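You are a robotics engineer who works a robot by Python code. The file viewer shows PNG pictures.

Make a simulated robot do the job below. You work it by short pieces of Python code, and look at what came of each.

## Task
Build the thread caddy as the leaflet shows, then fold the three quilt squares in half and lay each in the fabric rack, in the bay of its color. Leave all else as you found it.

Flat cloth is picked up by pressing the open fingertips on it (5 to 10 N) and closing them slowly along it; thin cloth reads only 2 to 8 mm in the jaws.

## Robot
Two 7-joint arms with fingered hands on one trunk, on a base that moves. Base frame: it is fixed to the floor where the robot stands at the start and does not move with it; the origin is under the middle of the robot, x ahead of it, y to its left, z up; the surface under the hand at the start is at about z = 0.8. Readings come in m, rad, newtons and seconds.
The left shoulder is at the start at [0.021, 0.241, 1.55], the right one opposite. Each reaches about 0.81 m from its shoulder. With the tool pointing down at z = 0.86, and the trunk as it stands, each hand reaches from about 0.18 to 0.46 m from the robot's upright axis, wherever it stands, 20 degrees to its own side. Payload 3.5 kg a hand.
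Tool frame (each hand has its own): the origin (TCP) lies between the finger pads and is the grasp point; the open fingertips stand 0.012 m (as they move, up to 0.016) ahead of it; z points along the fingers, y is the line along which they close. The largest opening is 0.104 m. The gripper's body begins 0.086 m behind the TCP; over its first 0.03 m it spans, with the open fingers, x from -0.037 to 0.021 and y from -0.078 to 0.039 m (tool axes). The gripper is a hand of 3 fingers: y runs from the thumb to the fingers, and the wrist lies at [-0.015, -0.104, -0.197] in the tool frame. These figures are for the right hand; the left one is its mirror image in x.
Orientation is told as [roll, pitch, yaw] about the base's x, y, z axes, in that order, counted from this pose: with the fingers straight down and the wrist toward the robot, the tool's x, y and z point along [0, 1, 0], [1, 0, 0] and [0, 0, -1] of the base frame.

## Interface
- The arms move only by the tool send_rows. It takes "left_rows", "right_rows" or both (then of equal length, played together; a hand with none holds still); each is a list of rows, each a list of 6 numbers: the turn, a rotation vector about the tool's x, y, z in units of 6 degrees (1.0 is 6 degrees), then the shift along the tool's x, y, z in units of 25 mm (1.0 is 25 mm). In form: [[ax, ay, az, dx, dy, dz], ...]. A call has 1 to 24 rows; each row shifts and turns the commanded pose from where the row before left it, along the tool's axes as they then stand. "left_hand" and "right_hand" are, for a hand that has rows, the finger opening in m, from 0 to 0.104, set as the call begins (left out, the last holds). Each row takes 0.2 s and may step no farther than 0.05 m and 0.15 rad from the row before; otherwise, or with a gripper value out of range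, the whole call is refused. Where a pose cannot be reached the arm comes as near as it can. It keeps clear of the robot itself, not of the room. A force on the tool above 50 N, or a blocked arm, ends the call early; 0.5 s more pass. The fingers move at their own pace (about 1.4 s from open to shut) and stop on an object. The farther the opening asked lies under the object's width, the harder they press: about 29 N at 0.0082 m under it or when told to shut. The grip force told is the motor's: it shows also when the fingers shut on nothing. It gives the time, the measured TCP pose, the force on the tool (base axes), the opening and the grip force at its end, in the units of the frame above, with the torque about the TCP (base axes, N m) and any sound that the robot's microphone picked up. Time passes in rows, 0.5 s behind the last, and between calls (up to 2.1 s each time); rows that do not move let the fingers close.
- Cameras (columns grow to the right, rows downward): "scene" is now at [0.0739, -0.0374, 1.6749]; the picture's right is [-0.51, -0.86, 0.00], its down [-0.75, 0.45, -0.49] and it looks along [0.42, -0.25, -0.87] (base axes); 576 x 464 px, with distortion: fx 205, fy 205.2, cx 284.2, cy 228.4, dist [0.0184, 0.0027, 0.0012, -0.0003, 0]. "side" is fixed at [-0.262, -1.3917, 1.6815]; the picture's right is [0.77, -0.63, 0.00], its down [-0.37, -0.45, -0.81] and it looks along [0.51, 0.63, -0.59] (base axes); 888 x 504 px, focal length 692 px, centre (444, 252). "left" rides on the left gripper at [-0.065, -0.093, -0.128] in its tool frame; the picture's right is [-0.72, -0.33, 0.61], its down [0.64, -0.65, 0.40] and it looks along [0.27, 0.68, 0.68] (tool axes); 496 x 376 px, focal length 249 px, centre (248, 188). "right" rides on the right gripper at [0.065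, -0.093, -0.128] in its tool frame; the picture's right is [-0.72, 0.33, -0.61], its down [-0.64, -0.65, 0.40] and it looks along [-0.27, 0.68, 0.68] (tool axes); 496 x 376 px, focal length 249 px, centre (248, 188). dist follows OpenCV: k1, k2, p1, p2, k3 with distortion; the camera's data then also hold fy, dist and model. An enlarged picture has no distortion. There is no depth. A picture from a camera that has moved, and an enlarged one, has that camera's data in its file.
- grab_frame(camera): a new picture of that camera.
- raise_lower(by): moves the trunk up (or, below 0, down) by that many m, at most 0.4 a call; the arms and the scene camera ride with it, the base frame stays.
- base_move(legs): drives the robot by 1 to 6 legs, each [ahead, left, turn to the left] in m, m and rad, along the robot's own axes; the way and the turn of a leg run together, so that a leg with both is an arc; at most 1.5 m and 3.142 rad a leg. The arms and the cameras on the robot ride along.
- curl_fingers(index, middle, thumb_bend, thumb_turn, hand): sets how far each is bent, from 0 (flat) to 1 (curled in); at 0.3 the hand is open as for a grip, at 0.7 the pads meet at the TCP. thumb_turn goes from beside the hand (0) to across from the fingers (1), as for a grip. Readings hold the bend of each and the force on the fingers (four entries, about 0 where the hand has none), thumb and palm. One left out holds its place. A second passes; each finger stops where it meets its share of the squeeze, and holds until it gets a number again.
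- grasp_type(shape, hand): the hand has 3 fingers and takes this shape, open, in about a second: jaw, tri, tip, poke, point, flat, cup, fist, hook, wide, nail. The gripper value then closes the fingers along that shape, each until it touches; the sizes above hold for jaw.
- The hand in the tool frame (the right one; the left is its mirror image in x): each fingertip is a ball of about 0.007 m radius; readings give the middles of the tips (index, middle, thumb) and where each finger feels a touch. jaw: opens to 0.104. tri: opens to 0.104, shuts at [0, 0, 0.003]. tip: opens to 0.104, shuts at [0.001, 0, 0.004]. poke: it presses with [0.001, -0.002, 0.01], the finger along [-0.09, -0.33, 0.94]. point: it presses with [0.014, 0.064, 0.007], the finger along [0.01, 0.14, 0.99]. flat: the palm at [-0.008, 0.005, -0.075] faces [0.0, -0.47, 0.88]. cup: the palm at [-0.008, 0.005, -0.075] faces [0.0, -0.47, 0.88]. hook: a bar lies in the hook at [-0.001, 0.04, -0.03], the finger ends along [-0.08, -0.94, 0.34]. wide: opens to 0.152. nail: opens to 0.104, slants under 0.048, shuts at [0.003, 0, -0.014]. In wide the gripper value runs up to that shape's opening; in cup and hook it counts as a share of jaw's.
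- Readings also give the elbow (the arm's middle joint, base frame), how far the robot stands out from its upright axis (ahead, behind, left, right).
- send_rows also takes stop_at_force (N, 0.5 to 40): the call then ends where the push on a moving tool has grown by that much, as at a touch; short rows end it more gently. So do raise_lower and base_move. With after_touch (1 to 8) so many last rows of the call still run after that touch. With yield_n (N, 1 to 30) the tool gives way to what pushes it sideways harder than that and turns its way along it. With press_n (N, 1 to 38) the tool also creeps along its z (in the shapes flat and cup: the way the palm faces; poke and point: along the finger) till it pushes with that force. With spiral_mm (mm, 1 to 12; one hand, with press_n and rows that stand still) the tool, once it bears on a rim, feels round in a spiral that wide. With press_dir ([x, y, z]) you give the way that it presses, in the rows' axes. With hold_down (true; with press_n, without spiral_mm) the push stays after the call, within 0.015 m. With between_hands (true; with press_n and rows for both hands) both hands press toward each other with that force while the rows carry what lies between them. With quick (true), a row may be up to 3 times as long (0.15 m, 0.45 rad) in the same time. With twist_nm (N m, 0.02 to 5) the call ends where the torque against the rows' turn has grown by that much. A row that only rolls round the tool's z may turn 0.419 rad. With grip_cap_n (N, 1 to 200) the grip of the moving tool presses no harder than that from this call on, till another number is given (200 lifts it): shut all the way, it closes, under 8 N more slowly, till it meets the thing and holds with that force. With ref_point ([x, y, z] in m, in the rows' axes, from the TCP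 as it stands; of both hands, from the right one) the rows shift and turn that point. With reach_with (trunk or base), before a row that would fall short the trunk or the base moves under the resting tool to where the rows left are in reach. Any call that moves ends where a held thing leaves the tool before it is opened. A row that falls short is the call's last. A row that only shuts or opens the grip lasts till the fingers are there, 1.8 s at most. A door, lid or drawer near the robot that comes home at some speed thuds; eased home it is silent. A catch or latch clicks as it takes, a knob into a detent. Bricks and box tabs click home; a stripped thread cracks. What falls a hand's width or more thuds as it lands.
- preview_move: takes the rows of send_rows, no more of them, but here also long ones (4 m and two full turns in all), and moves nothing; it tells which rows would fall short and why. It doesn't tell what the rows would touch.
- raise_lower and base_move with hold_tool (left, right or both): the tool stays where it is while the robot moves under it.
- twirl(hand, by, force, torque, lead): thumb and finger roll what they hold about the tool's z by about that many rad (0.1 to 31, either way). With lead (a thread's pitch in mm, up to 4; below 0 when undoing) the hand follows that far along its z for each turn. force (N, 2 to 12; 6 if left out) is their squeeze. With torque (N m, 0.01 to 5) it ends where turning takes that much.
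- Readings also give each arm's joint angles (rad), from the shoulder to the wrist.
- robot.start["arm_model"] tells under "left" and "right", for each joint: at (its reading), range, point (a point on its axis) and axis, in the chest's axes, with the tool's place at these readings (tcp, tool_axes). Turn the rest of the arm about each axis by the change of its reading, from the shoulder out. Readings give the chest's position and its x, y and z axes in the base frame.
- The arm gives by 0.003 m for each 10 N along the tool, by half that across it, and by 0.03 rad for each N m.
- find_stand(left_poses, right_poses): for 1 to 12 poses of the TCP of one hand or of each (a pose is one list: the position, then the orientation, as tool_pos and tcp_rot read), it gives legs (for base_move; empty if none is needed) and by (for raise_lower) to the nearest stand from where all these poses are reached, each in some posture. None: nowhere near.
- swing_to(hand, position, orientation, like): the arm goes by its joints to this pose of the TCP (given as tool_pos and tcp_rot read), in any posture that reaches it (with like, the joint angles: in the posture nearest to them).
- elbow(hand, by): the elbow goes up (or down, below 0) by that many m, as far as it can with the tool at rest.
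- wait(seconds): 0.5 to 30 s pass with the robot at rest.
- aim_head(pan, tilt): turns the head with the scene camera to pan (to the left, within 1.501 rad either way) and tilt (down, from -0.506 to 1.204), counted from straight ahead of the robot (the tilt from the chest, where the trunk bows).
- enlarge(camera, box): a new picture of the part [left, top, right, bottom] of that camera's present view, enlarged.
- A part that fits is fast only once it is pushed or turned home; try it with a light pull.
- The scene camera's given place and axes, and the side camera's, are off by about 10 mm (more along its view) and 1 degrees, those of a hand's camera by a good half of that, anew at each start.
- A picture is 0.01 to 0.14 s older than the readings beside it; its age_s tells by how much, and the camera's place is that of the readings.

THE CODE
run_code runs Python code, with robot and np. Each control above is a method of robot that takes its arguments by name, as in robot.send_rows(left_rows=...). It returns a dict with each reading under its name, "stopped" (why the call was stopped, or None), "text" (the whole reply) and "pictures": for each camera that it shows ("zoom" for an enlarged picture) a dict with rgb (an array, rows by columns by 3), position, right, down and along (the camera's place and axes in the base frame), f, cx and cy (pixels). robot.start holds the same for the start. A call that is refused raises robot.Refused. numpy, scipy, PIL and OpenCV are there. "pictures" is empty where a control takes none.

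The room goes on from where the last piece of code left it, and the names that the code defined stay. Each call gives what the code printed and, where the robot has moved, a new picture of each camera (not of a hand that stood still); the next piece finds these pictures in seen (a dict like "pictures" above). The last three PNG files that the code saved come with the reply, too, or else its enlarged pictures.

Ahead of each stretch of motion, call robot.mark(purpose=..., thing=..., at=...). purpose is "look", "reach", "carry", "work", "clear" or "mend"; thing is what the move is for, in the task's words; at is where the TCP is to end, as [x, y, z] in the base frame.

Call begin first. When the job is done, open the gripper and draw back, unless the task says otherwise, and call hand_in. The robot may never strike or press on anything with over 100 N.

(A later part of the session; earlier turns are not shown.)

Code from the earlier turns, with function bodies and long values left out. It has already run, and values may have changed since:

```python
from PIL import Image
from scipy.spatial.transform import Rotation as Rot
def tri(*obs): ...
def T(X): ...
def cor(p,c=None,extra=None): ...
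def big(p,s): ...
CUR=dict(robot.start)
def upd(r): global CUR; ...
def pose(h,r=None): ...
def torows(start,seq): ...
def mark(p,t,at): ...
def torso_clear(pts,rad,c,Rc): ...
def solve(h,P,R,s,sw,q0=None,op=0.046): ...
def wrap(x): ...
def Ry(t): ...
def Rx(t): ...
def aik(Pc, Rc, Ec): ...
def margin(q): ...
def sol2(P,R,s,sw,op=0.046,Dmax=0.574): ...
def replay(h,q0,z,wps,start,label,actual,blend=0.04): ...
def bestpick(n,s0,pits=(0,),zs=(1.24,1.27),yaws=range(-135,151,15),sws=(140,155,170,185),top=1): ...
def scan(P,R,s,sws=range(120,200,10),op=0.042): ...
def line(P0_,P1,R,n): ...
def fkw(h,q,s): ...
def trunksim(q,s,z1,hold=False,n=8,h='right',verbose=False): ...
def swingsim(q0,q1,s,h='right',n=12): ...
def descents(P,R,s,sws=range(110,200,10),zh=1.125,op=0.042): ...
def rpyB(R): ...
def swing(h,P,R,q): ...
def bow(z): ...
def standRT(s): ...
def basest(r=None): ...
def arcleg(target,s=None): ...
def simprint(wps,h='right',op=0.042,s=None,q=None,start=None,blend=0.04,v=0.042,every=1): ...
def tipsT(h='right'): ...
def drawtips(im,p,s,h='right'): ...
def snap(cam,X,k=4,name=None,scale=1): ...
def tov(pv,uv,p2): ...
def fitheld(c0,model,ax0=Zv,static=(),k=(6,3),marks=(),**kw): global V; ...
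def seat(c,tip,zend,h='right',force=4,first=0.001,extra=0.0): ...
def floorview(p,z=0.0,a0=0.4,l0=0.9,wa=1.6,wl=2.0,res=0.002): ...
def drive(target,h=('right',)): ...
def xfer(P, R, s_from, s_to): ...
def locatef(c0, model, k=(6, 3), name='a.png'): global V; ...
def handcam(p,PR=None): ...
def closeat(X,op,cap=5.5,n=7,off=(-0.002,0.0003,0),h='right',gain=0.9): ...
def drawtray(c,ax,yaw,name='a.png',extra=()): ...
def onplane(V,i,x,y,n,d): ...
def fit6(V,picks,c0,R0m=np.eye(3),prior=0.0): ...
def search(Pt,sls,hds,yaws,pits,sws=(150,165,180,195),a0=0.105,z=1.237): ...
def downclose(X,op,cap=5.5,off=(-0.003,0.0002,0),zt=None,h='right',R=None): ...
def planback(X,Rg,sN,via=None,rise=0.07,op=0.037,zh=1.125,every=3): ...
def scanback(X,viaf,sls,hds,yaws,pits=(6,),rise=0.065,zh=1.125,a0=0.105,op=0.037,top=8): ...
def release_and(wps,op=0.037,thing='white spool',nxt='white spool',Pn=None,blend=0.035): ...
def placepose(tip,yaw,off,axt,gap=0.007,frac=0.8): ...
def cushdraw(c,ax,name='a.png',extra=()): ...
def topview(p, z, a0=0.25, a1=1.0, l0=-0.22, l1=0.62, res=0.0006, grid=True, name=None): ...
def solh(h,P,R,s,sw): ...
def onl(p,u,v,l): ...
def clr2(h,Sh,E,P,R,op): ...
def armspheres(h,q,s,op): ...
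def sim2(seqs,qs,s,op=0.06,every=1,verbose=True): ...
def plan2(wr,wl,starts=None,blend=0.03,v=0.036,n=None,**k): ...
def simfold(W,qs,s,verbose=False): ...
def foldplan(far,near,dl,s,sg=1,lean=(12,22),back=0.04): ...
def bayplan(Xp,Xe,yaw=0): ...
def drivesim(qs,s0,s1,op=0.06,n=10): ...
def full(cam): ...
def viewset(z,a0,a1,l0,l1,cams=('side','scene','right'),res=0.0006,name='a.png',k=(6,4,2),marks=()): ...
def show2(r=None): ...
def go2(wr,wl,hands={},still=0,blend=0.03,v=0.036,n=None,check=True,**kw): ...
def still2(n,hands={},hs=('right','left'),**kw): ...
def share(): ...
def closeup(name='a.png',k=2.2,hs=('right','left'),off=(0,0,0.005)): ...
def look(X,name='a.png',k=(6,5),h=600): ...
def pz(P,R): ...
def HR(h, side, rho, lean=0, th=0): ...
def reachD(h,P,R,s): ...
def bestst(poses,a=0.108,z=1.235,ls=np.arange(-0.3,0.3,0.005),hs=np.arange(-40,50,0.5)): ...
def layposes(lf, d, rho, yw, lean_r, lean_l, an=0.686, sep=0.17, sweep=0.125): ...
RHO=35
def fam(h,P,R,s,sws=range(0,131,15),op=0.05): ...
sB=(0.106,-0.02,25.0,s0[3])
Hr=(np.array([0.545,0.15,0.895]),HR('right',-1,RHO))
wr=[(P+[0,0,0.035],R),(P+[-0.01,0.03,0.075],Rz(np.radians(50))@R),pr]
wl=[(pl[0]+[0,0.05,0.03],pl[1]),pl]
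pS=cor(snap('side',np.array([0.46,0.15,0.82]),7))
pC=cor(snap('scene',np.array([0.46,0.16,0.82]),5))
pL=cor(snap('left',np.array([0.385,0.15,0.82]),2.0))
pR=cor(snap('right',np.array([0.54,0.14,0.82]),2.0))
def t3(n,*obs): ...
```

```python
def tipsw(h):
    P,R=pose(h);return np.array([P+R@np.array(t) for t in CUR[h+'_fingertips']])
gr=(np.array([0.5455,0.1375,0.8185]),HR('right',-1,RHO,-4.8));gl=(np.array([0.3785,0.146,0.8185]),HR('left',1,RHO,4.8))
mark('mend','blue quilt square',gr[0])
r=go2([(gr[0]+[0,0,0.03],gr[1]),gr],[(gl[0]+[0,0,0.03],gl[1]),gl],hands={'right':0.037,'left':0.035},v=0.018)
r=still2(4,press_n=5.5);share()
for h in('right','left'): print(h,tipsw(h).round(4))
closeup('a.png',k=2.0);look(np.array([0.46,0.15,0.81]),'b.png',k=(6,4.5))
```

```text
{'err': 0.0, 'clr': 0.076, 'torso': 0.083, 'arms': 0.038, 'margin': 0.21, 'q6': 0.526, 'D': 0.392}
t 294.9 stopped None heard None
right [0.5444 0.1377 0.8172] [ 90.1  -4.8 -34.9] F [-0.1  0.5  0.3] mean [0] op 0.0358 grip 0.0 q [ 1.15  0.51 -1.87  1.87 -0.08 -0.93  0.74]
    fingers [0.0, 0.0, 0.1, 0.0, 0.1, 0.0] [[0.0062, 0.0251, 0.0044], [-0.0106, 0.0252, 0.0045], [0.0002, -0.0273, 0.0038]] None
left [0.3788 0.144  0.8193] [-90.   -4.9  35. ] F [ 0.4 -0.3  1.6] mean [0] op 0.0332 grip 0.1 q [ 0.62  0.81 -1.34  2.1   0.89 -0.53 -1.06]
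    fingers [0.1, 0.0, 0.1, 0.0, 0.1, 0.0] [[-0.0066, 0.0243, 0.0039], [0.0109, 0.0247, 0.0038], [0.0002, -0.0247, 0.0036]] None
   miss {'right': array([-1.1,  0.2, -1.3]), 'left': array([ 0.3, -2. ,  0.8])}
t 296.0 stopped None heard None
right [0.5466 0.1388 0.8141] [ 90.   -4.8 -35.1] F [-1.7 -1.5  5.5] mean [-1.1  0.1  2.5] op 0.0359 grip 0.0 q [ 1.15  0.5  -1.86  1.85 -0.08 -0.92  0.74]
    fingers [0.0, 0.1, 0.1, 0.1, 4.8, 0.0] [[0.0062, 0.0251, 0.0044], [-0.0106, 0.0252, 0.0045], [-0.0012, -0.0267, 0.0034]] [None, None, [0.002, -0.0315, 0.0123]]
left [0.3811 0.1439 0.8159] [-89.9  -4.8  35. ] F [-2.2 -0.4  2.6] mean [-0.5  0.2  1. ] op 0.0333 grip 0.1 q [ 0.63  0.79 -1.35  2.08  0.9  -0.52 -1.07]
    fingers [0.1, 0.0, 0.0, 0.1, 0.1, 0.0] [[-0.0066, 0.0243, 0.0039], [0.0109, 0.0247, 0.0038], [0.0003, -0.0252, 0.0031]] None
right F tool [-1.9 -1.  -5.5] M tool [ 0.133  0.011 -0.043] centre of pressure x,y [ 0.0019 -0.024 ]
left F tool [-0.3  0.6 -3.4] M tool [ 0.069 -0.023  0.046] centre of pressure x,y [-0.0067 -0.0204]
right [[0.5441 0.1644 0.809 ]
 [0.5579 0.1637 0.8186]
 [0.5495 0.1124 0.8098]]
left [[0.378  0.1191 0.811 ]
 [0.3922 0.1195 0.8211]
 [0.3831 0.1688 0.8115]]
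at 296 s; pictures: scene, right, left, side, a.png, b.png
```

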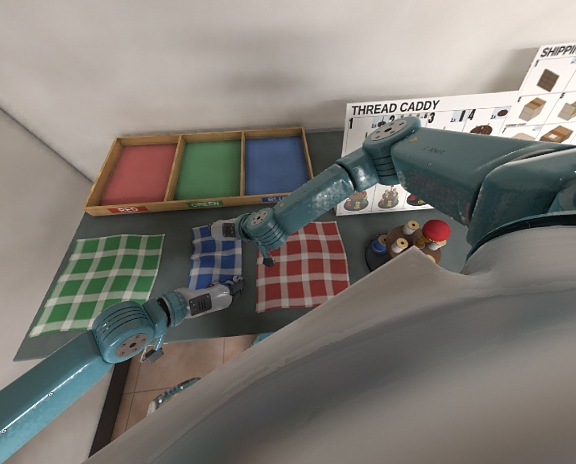

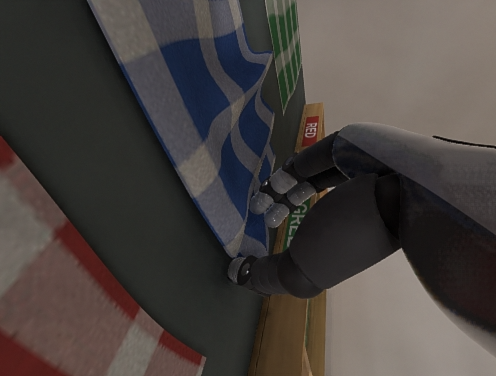

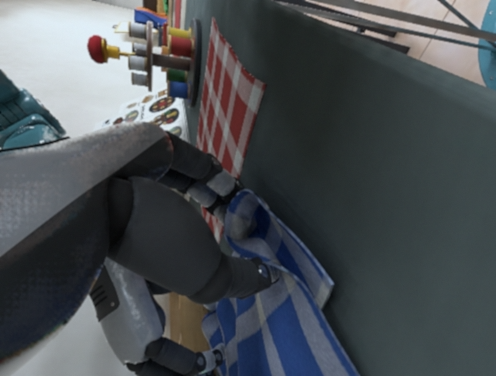

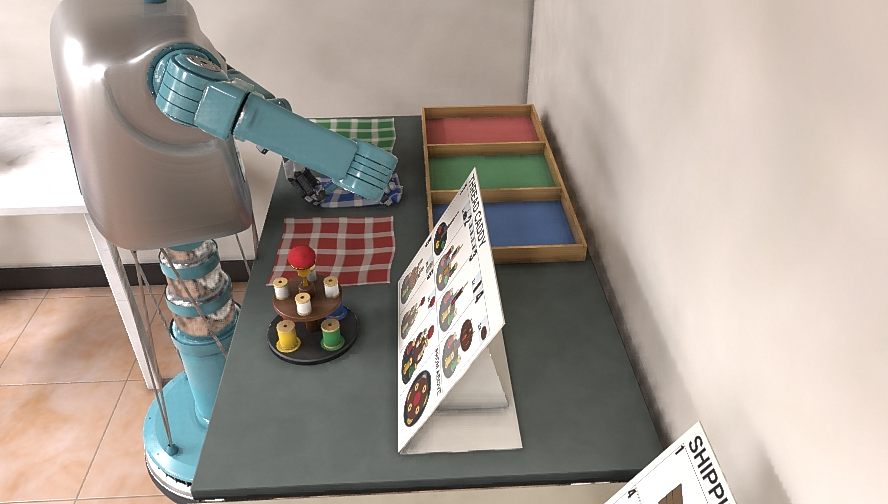

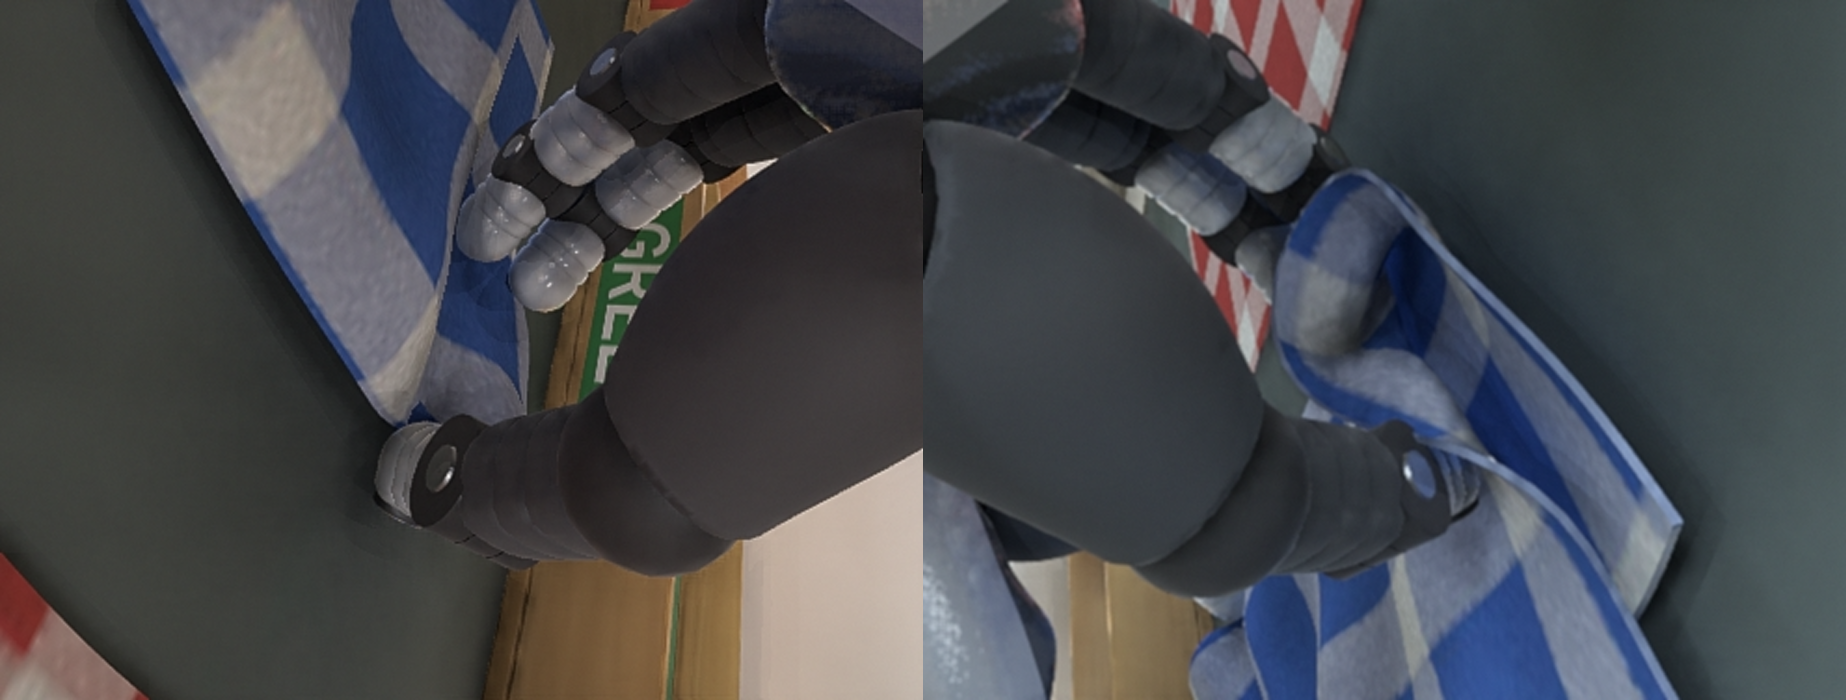

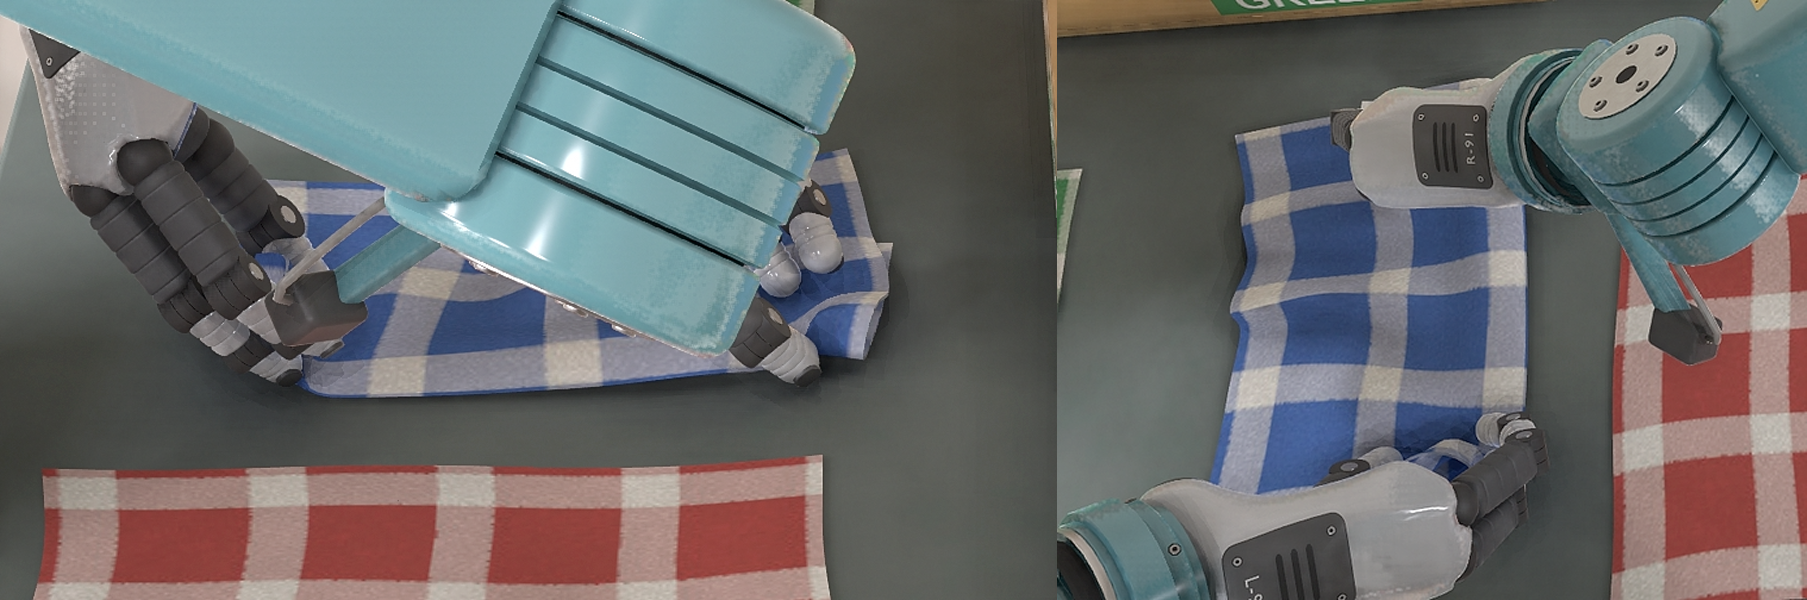

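```python
def leanrows(h,angs):
    P,R=pose(h);return torows((P,R),[(P,Rot.from_rotvec([-np.radians(a),0,0]).as_matrix()@R) for a in angs])
mark('mend','blue quilt square',pose('right')[0])
r=upd(robot.send_rows(right_rows=leanrows('right',[1.5]*10),left_rows=leanrows('left',np.linspace(0,3,10)),right_hand=0.0,left_hand=0.0,press_n=5,grip_cap_n=18));show2(r);share()
for h in('right','left'): print(h,tipsw(h).round(4))
closeup('a.png',k=2.0);look(np.array([0.46,0.15,0.81]),'b.png',k=(6,4.5))
```

```text
t 298.6 stopped None heard None
right [0.5485 0.1389 0.8143] [ 90.1  -3.8 -35.1] F [-1.3 -0.7  5.3] mean [0] op 0.0009 grip 18.1 q [ 1.16  0.5  -1.87  1.85 -0.05 -0.93  0.72]
    fingers [0.0, 0.0, 0.0, 0.0, 0.0, 0.1] [[0.0053, 0.0108, 0.0032], [-0.0104, 0.0068, 0.0044], [0.0009, -0.0053, 0.0031]] None
left [0.3836 0.1439 0.815 ] [-89.8  -8.1  35.3] F [ 0.4 -1.4  4.5] mean [0] op 0.0 grip 17.9 q [ 0.65  0.8  -1.38  2.04  1.   -0.44 -1.14]
    fingers [0.0, 0.1, 0.1, 0.1, 0.0, 0.0] [[-0.0045, 0.0059, 0.0051], [0.0099, 0.0021, 0.0054], [0.001, -0.0095, 0.0035]] None
right F tool [-2.  -0.4 -5.1] M tool [-0.003 -0.034  0.036] centre of pressure x,y [-0.0067  0.0006]
left F tool [ 2.8  2.  -3.2] M tool [-0.027  0.016 -0.004] centre of pressure x,y [0.0049 0.0084]
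right [[0.546  0.1501 0.8094]
 [0.5595 0.1456 0.8171]
 [0.5495 0.1338 0.8109]]
left [[0.3829 0.1371 0.8091]
 [0.3948 0.142  0.8166]
 [0.3864 0.1529 0.8114]]
at 299 s; pictures: scene, right, left, side, a.png, b.png
```

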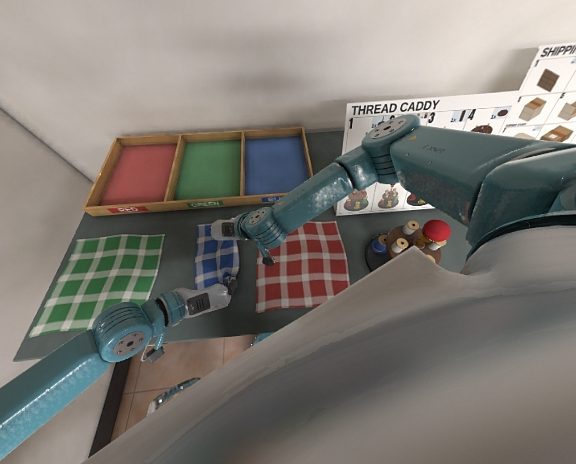

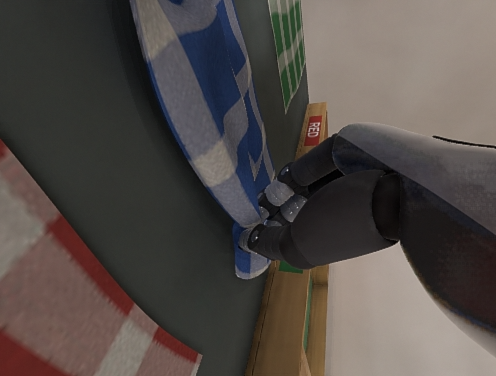

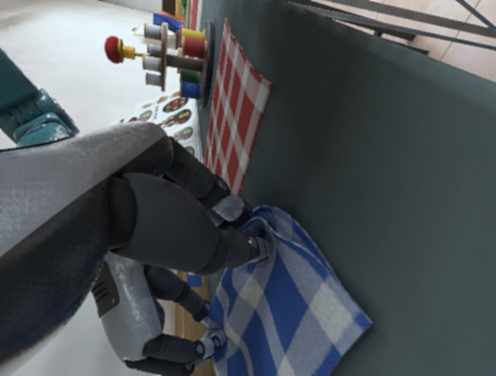

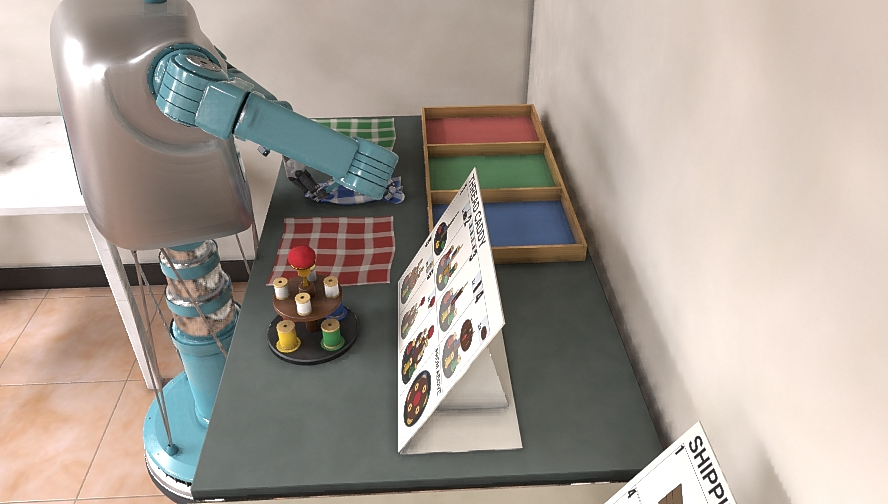

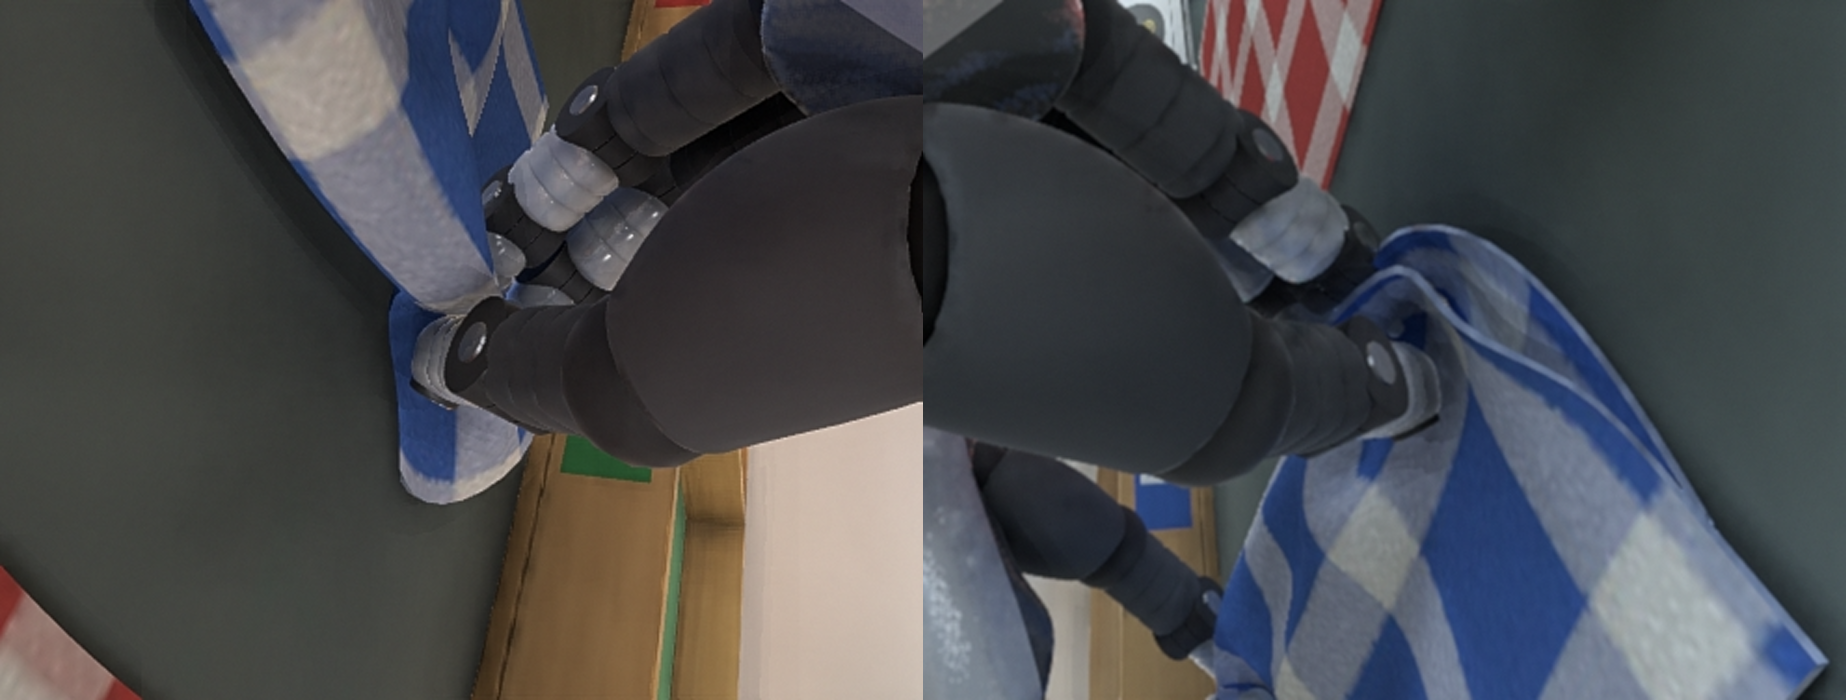

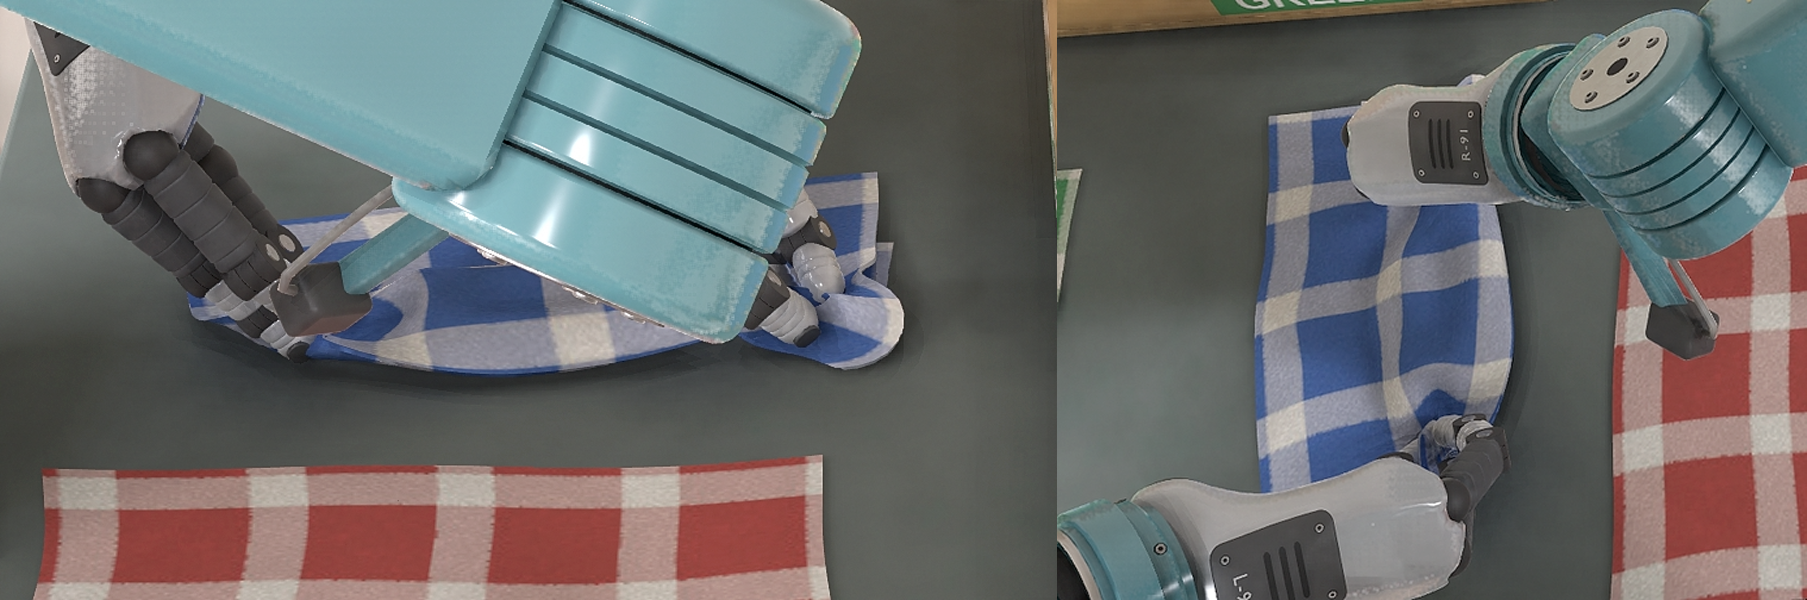

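```python
wr=[(np.array([0.549,0.139,0.86]),HR('right',-1,RHO,-2)),(np.array([0.57,0.13,0.955]),HR('right',-1,RHO,3))]
wl=[(np.array([0.384,0.144,0.86]),HR('left',1,RHO,5)),(np.array([0.405,0.133,0.955]),HR('left',1,RHO,3))]
mark('mend','blue quilt square',wr[-1][0])
r=go2(wr,wl,v=0.022)
for h in('right','left'): print(h,tipsw(h).round(4))
closeup('a.png',k=1.1,off=(0,0,0.03));look(np.array([0.48,0.135,0.89]),'b.png',k=(4,3.2))
```

```text
{'err': 0.0, 'clr': 0.073, 'torso': 0.086, 'arms': 0.035, 'margin': 0.154, 'q6': 0.474, 'D': 0.392}
t 300.9 stopped None heard None
right [0.5722 0.1297 0.9516] [ 90.    3.4 -34.8] F [ 0.3 -0.2  0.5] mean [0] op 0.0004 grip 17.9 q [ 1.54  0.56 -1.79  2.09  0.5  -1.11  0.49]
    fingers [0.0, 0.0, 0.1, 0.1, 0.0, 0.0] [[0.006, 0.0112, 0.0027], [-0.0104, 0.0068, 0.0044], [0.0009, -0.0053, 0.0031]] None
left [0.406  0.1314 0.9517] [-90.2  -2.8  34.8] F [-0.7 -0.  -0.6] mean [0] op 0.0 grip 7.8 q [ 0.87  0.74 -1.19  2.35  0.97 -0.92 -0.77]
    fingers [0.0, 0.1, 0.0, 0.0, 0.0, 0.1] [[-0.0072, 0.0037, 0.0054], [0.0108, 0.0043, 0.0056], [0.0016, -0.0093, 0.0043]] None
   miss {'right': array([ 2.2, -0.3, -3.4]), 'left': array([ 1. , -1.6, -3.3])}
right [[0.5689 0.1406 0.9453]
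 [0.5833 0.1366 0.9535]
 [0.5733 0.1243 0.9489]]
left [[0.4031 0.1273 0.9433]
 [0.418  0.1272 0.9535]
 [0.4098 0.1406 0.9486]]
at 302 s; pictures: scene, right, left, side, a.png, b.png
```

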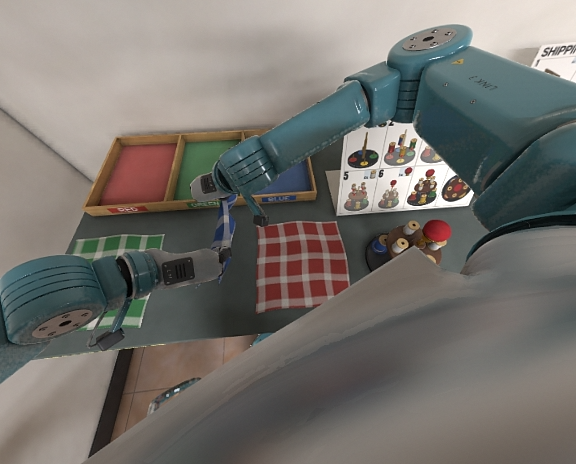

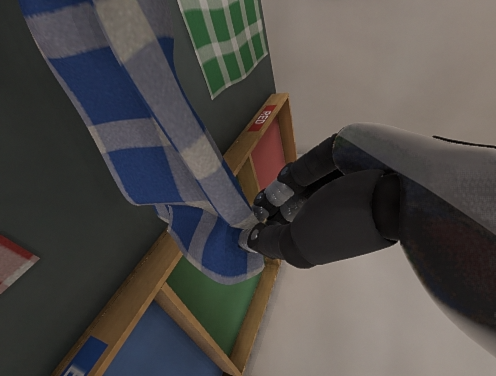

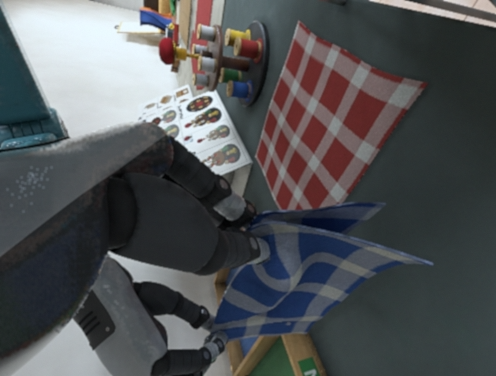

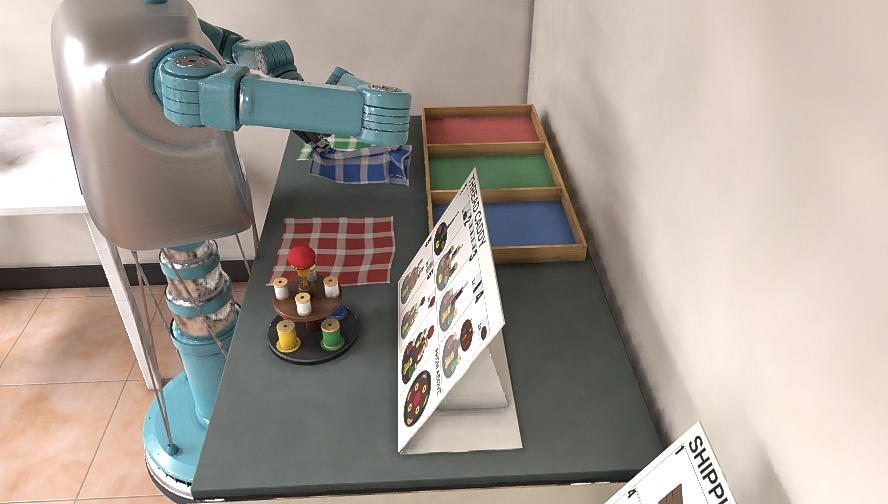

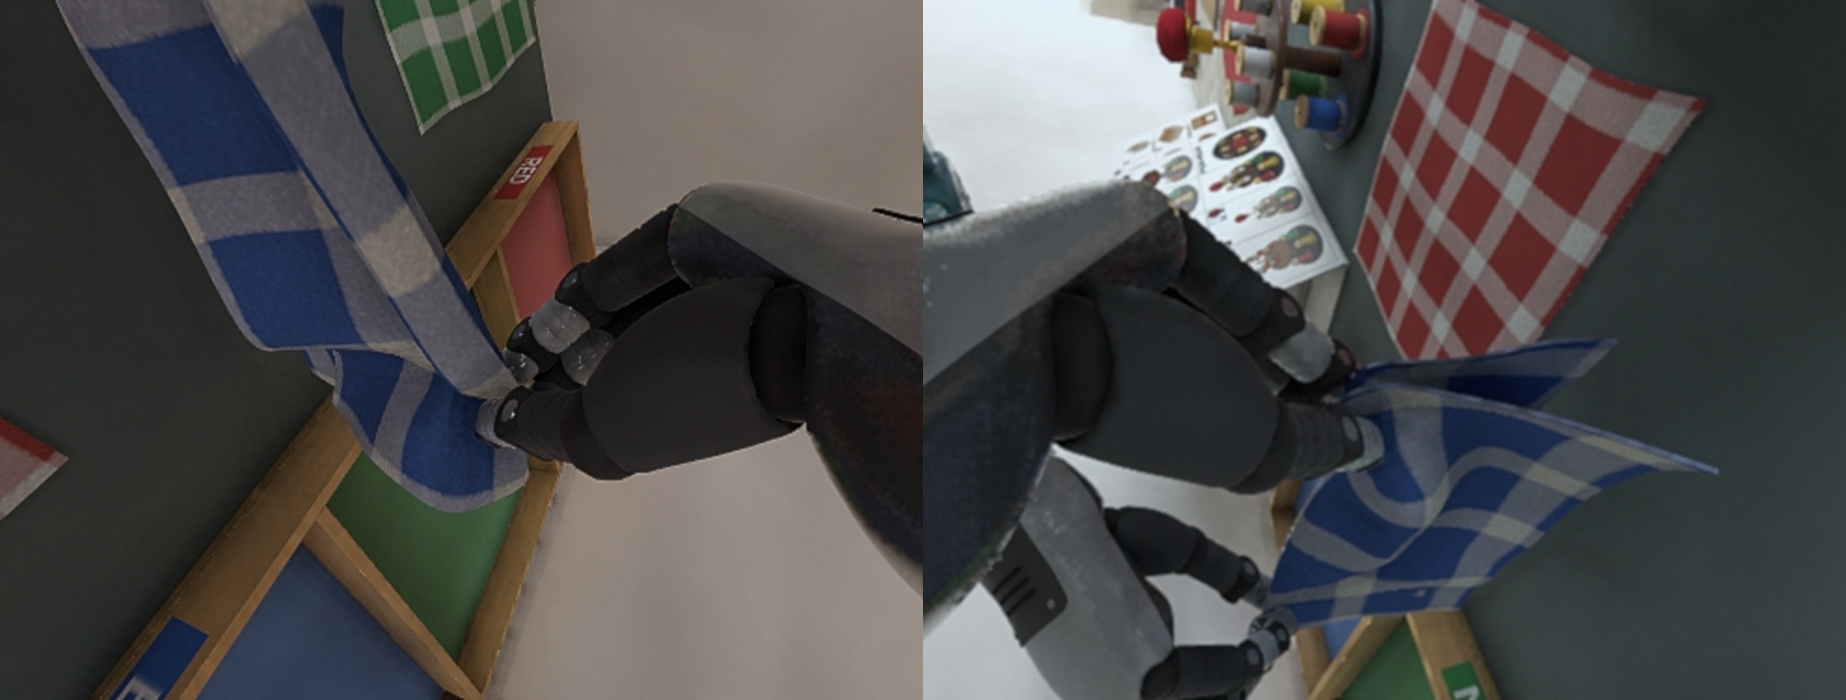

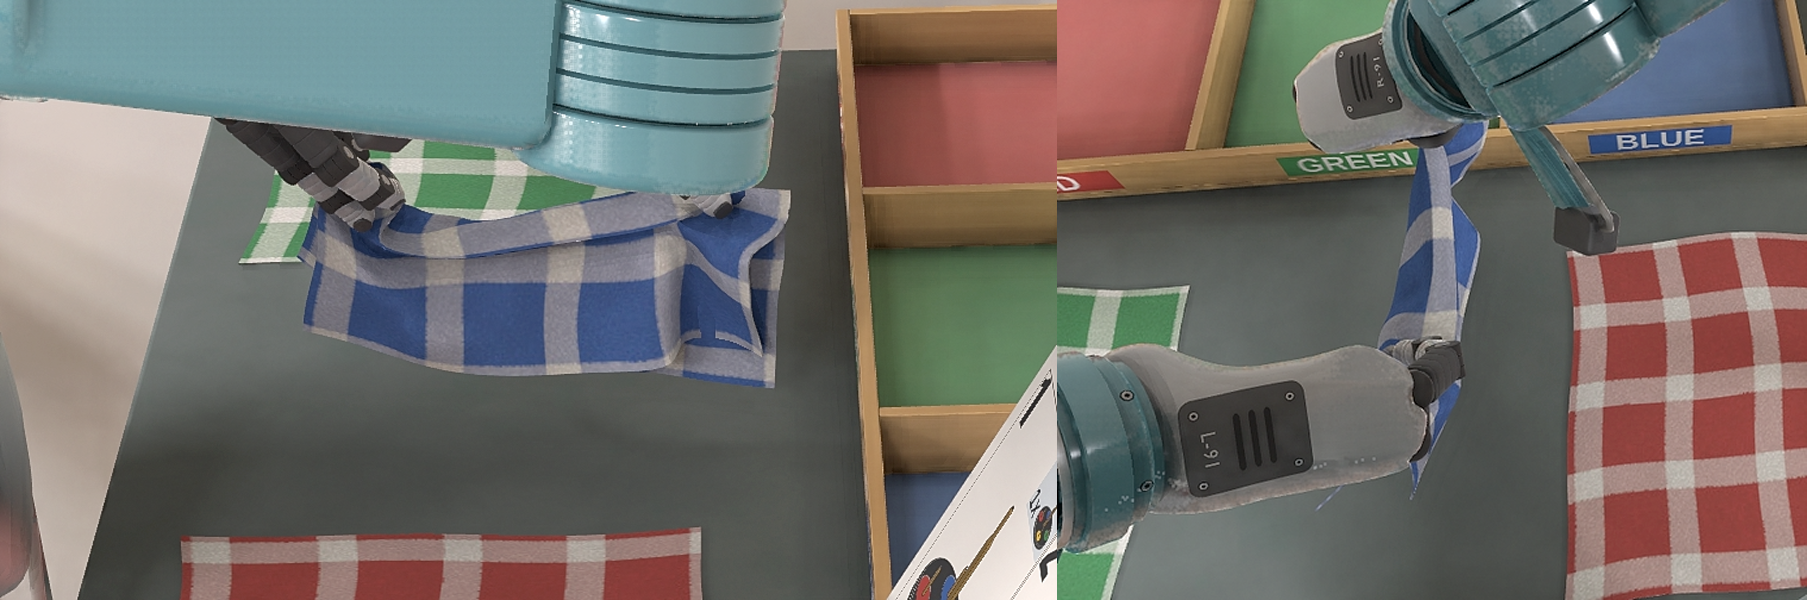

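```python
pS=cor(snap('side',np.array([0.50,0.135,0.90]),6.5));pC=cor(snap('scene',np.array([0.49,0.135,0.89]),4.5));pL=full('left');pR=full('right')
Image.fromarray(big(pS,1.5)).save('a.png');Image.fromarray(big(pC,2)).save('b.png')
pL=cor(snap('left',np.array([0.42,0.135,0.89]),1.7));pR=cor(snap('right',np.array([0.57,0.135,0.89]),2.2))
Image.fromarray(np.hstack([big(pL,2),big(pR,2)])).save('c.png')
```

```text
at 302 s; pictures: a.png, b.png, c.png
```

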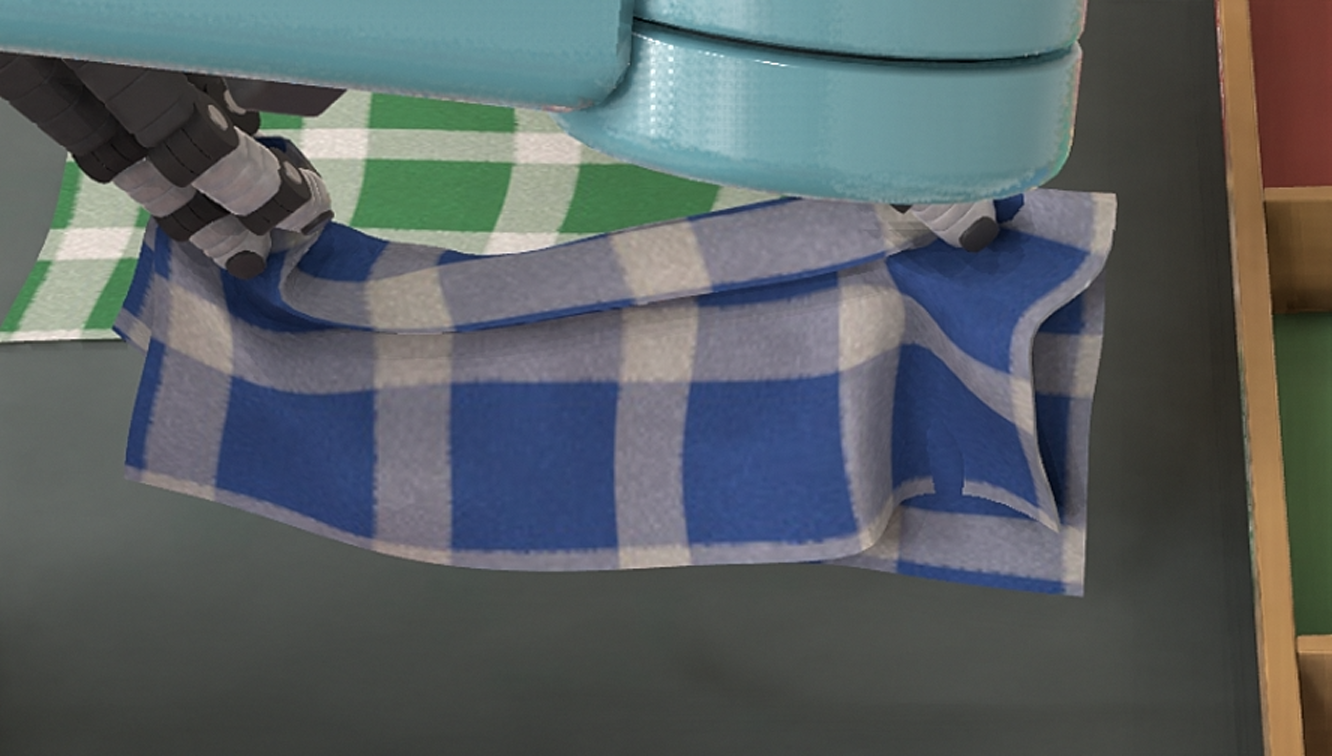

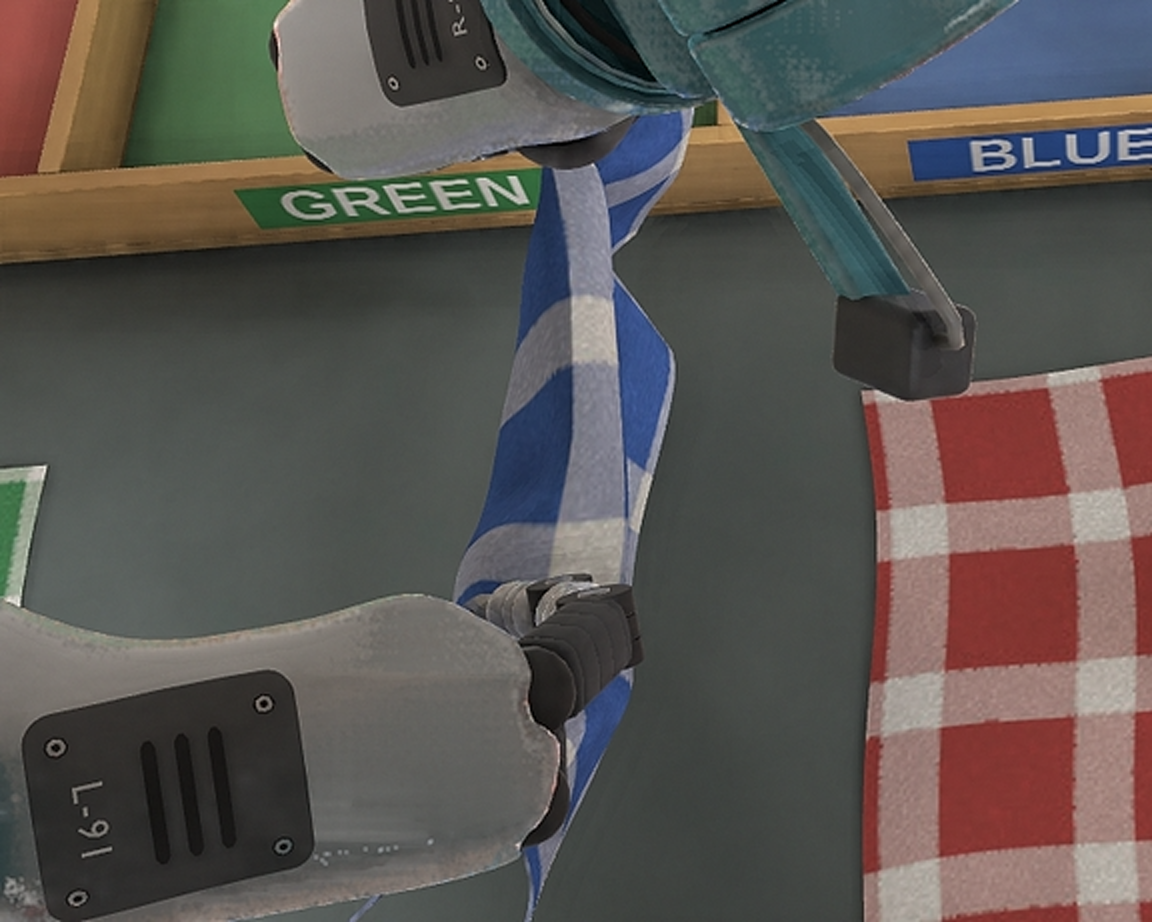

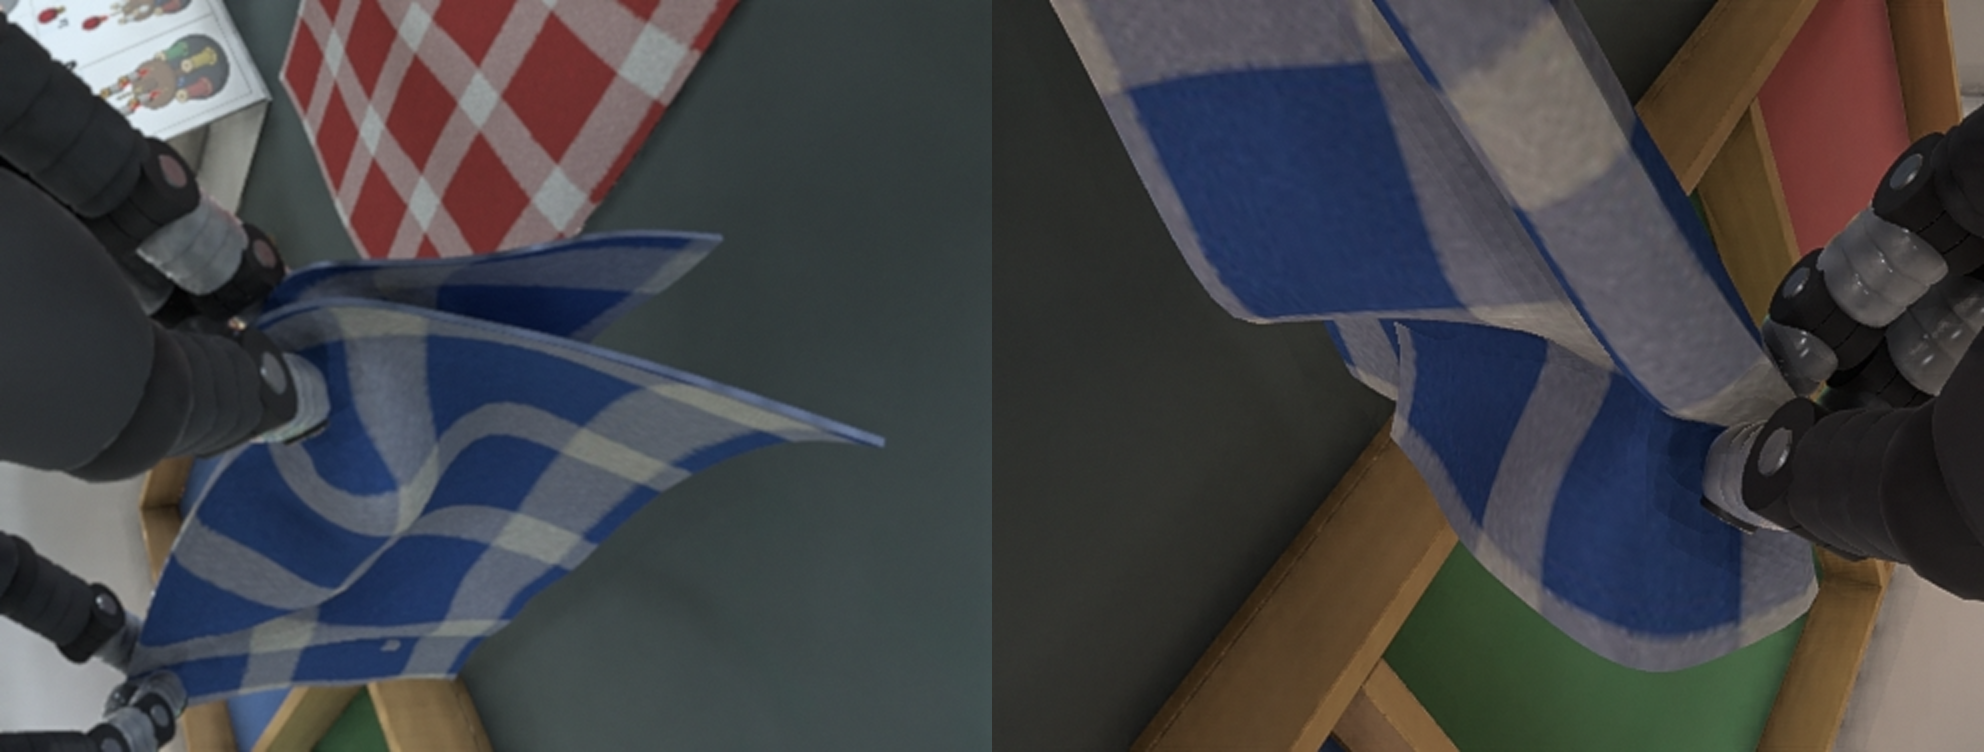

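```python
t3('-l near',(pL,2,720,237),(pS,1.5,127,474))
t3('+l near',(pL,2,884,443),(pS,1.5,113,330))
t3('-l far',(pR,2,402,437),(pS,1.5,1058,530))
t3('+l far',(pL,2,455,678),(pS,1.5,1083,596))
t3('fold far end',(pR,2,822,600),(pS,1.5,1116,196))
t3('-l bottom mid',(pR,2,240,315),(pS,1.5,850,555))
t3('lip 3 outer near',(pR,2,460,100),(pS,1.5,638,303),(pC,2,616,362))
t3('lip 3 inner near',(pR,2,560,28),(pS,1.5,612,235),(pC,2,572,366))
```

```text
-l near [0.366  0.1459 0.8725] [0.0009 0.0009]
+l near [0.3602 0.192  0.8872] [0.0003 0.0003]
-l far [0.5911 0.1298 0.8597] [0.0006 0.0006]
+l far [0.596  0.1479 0.8295] [0.0002 0.0002]
fold far end [0.6076 0.1254 0.9513] [0.0002 0.0002]
-l bottom mid [0.5417 0.1151 0.8634] [0.001 0.001]
lip 3 outer near [0.4961 0.1128 0.9347] [0.0017 0.0013 0.0004]
lip 3 inner near [0.4902 0.1205 0.9469] [0.0017 0.0002 0.0018]
at 302 s; pictures: none, as the robot has not moved
```

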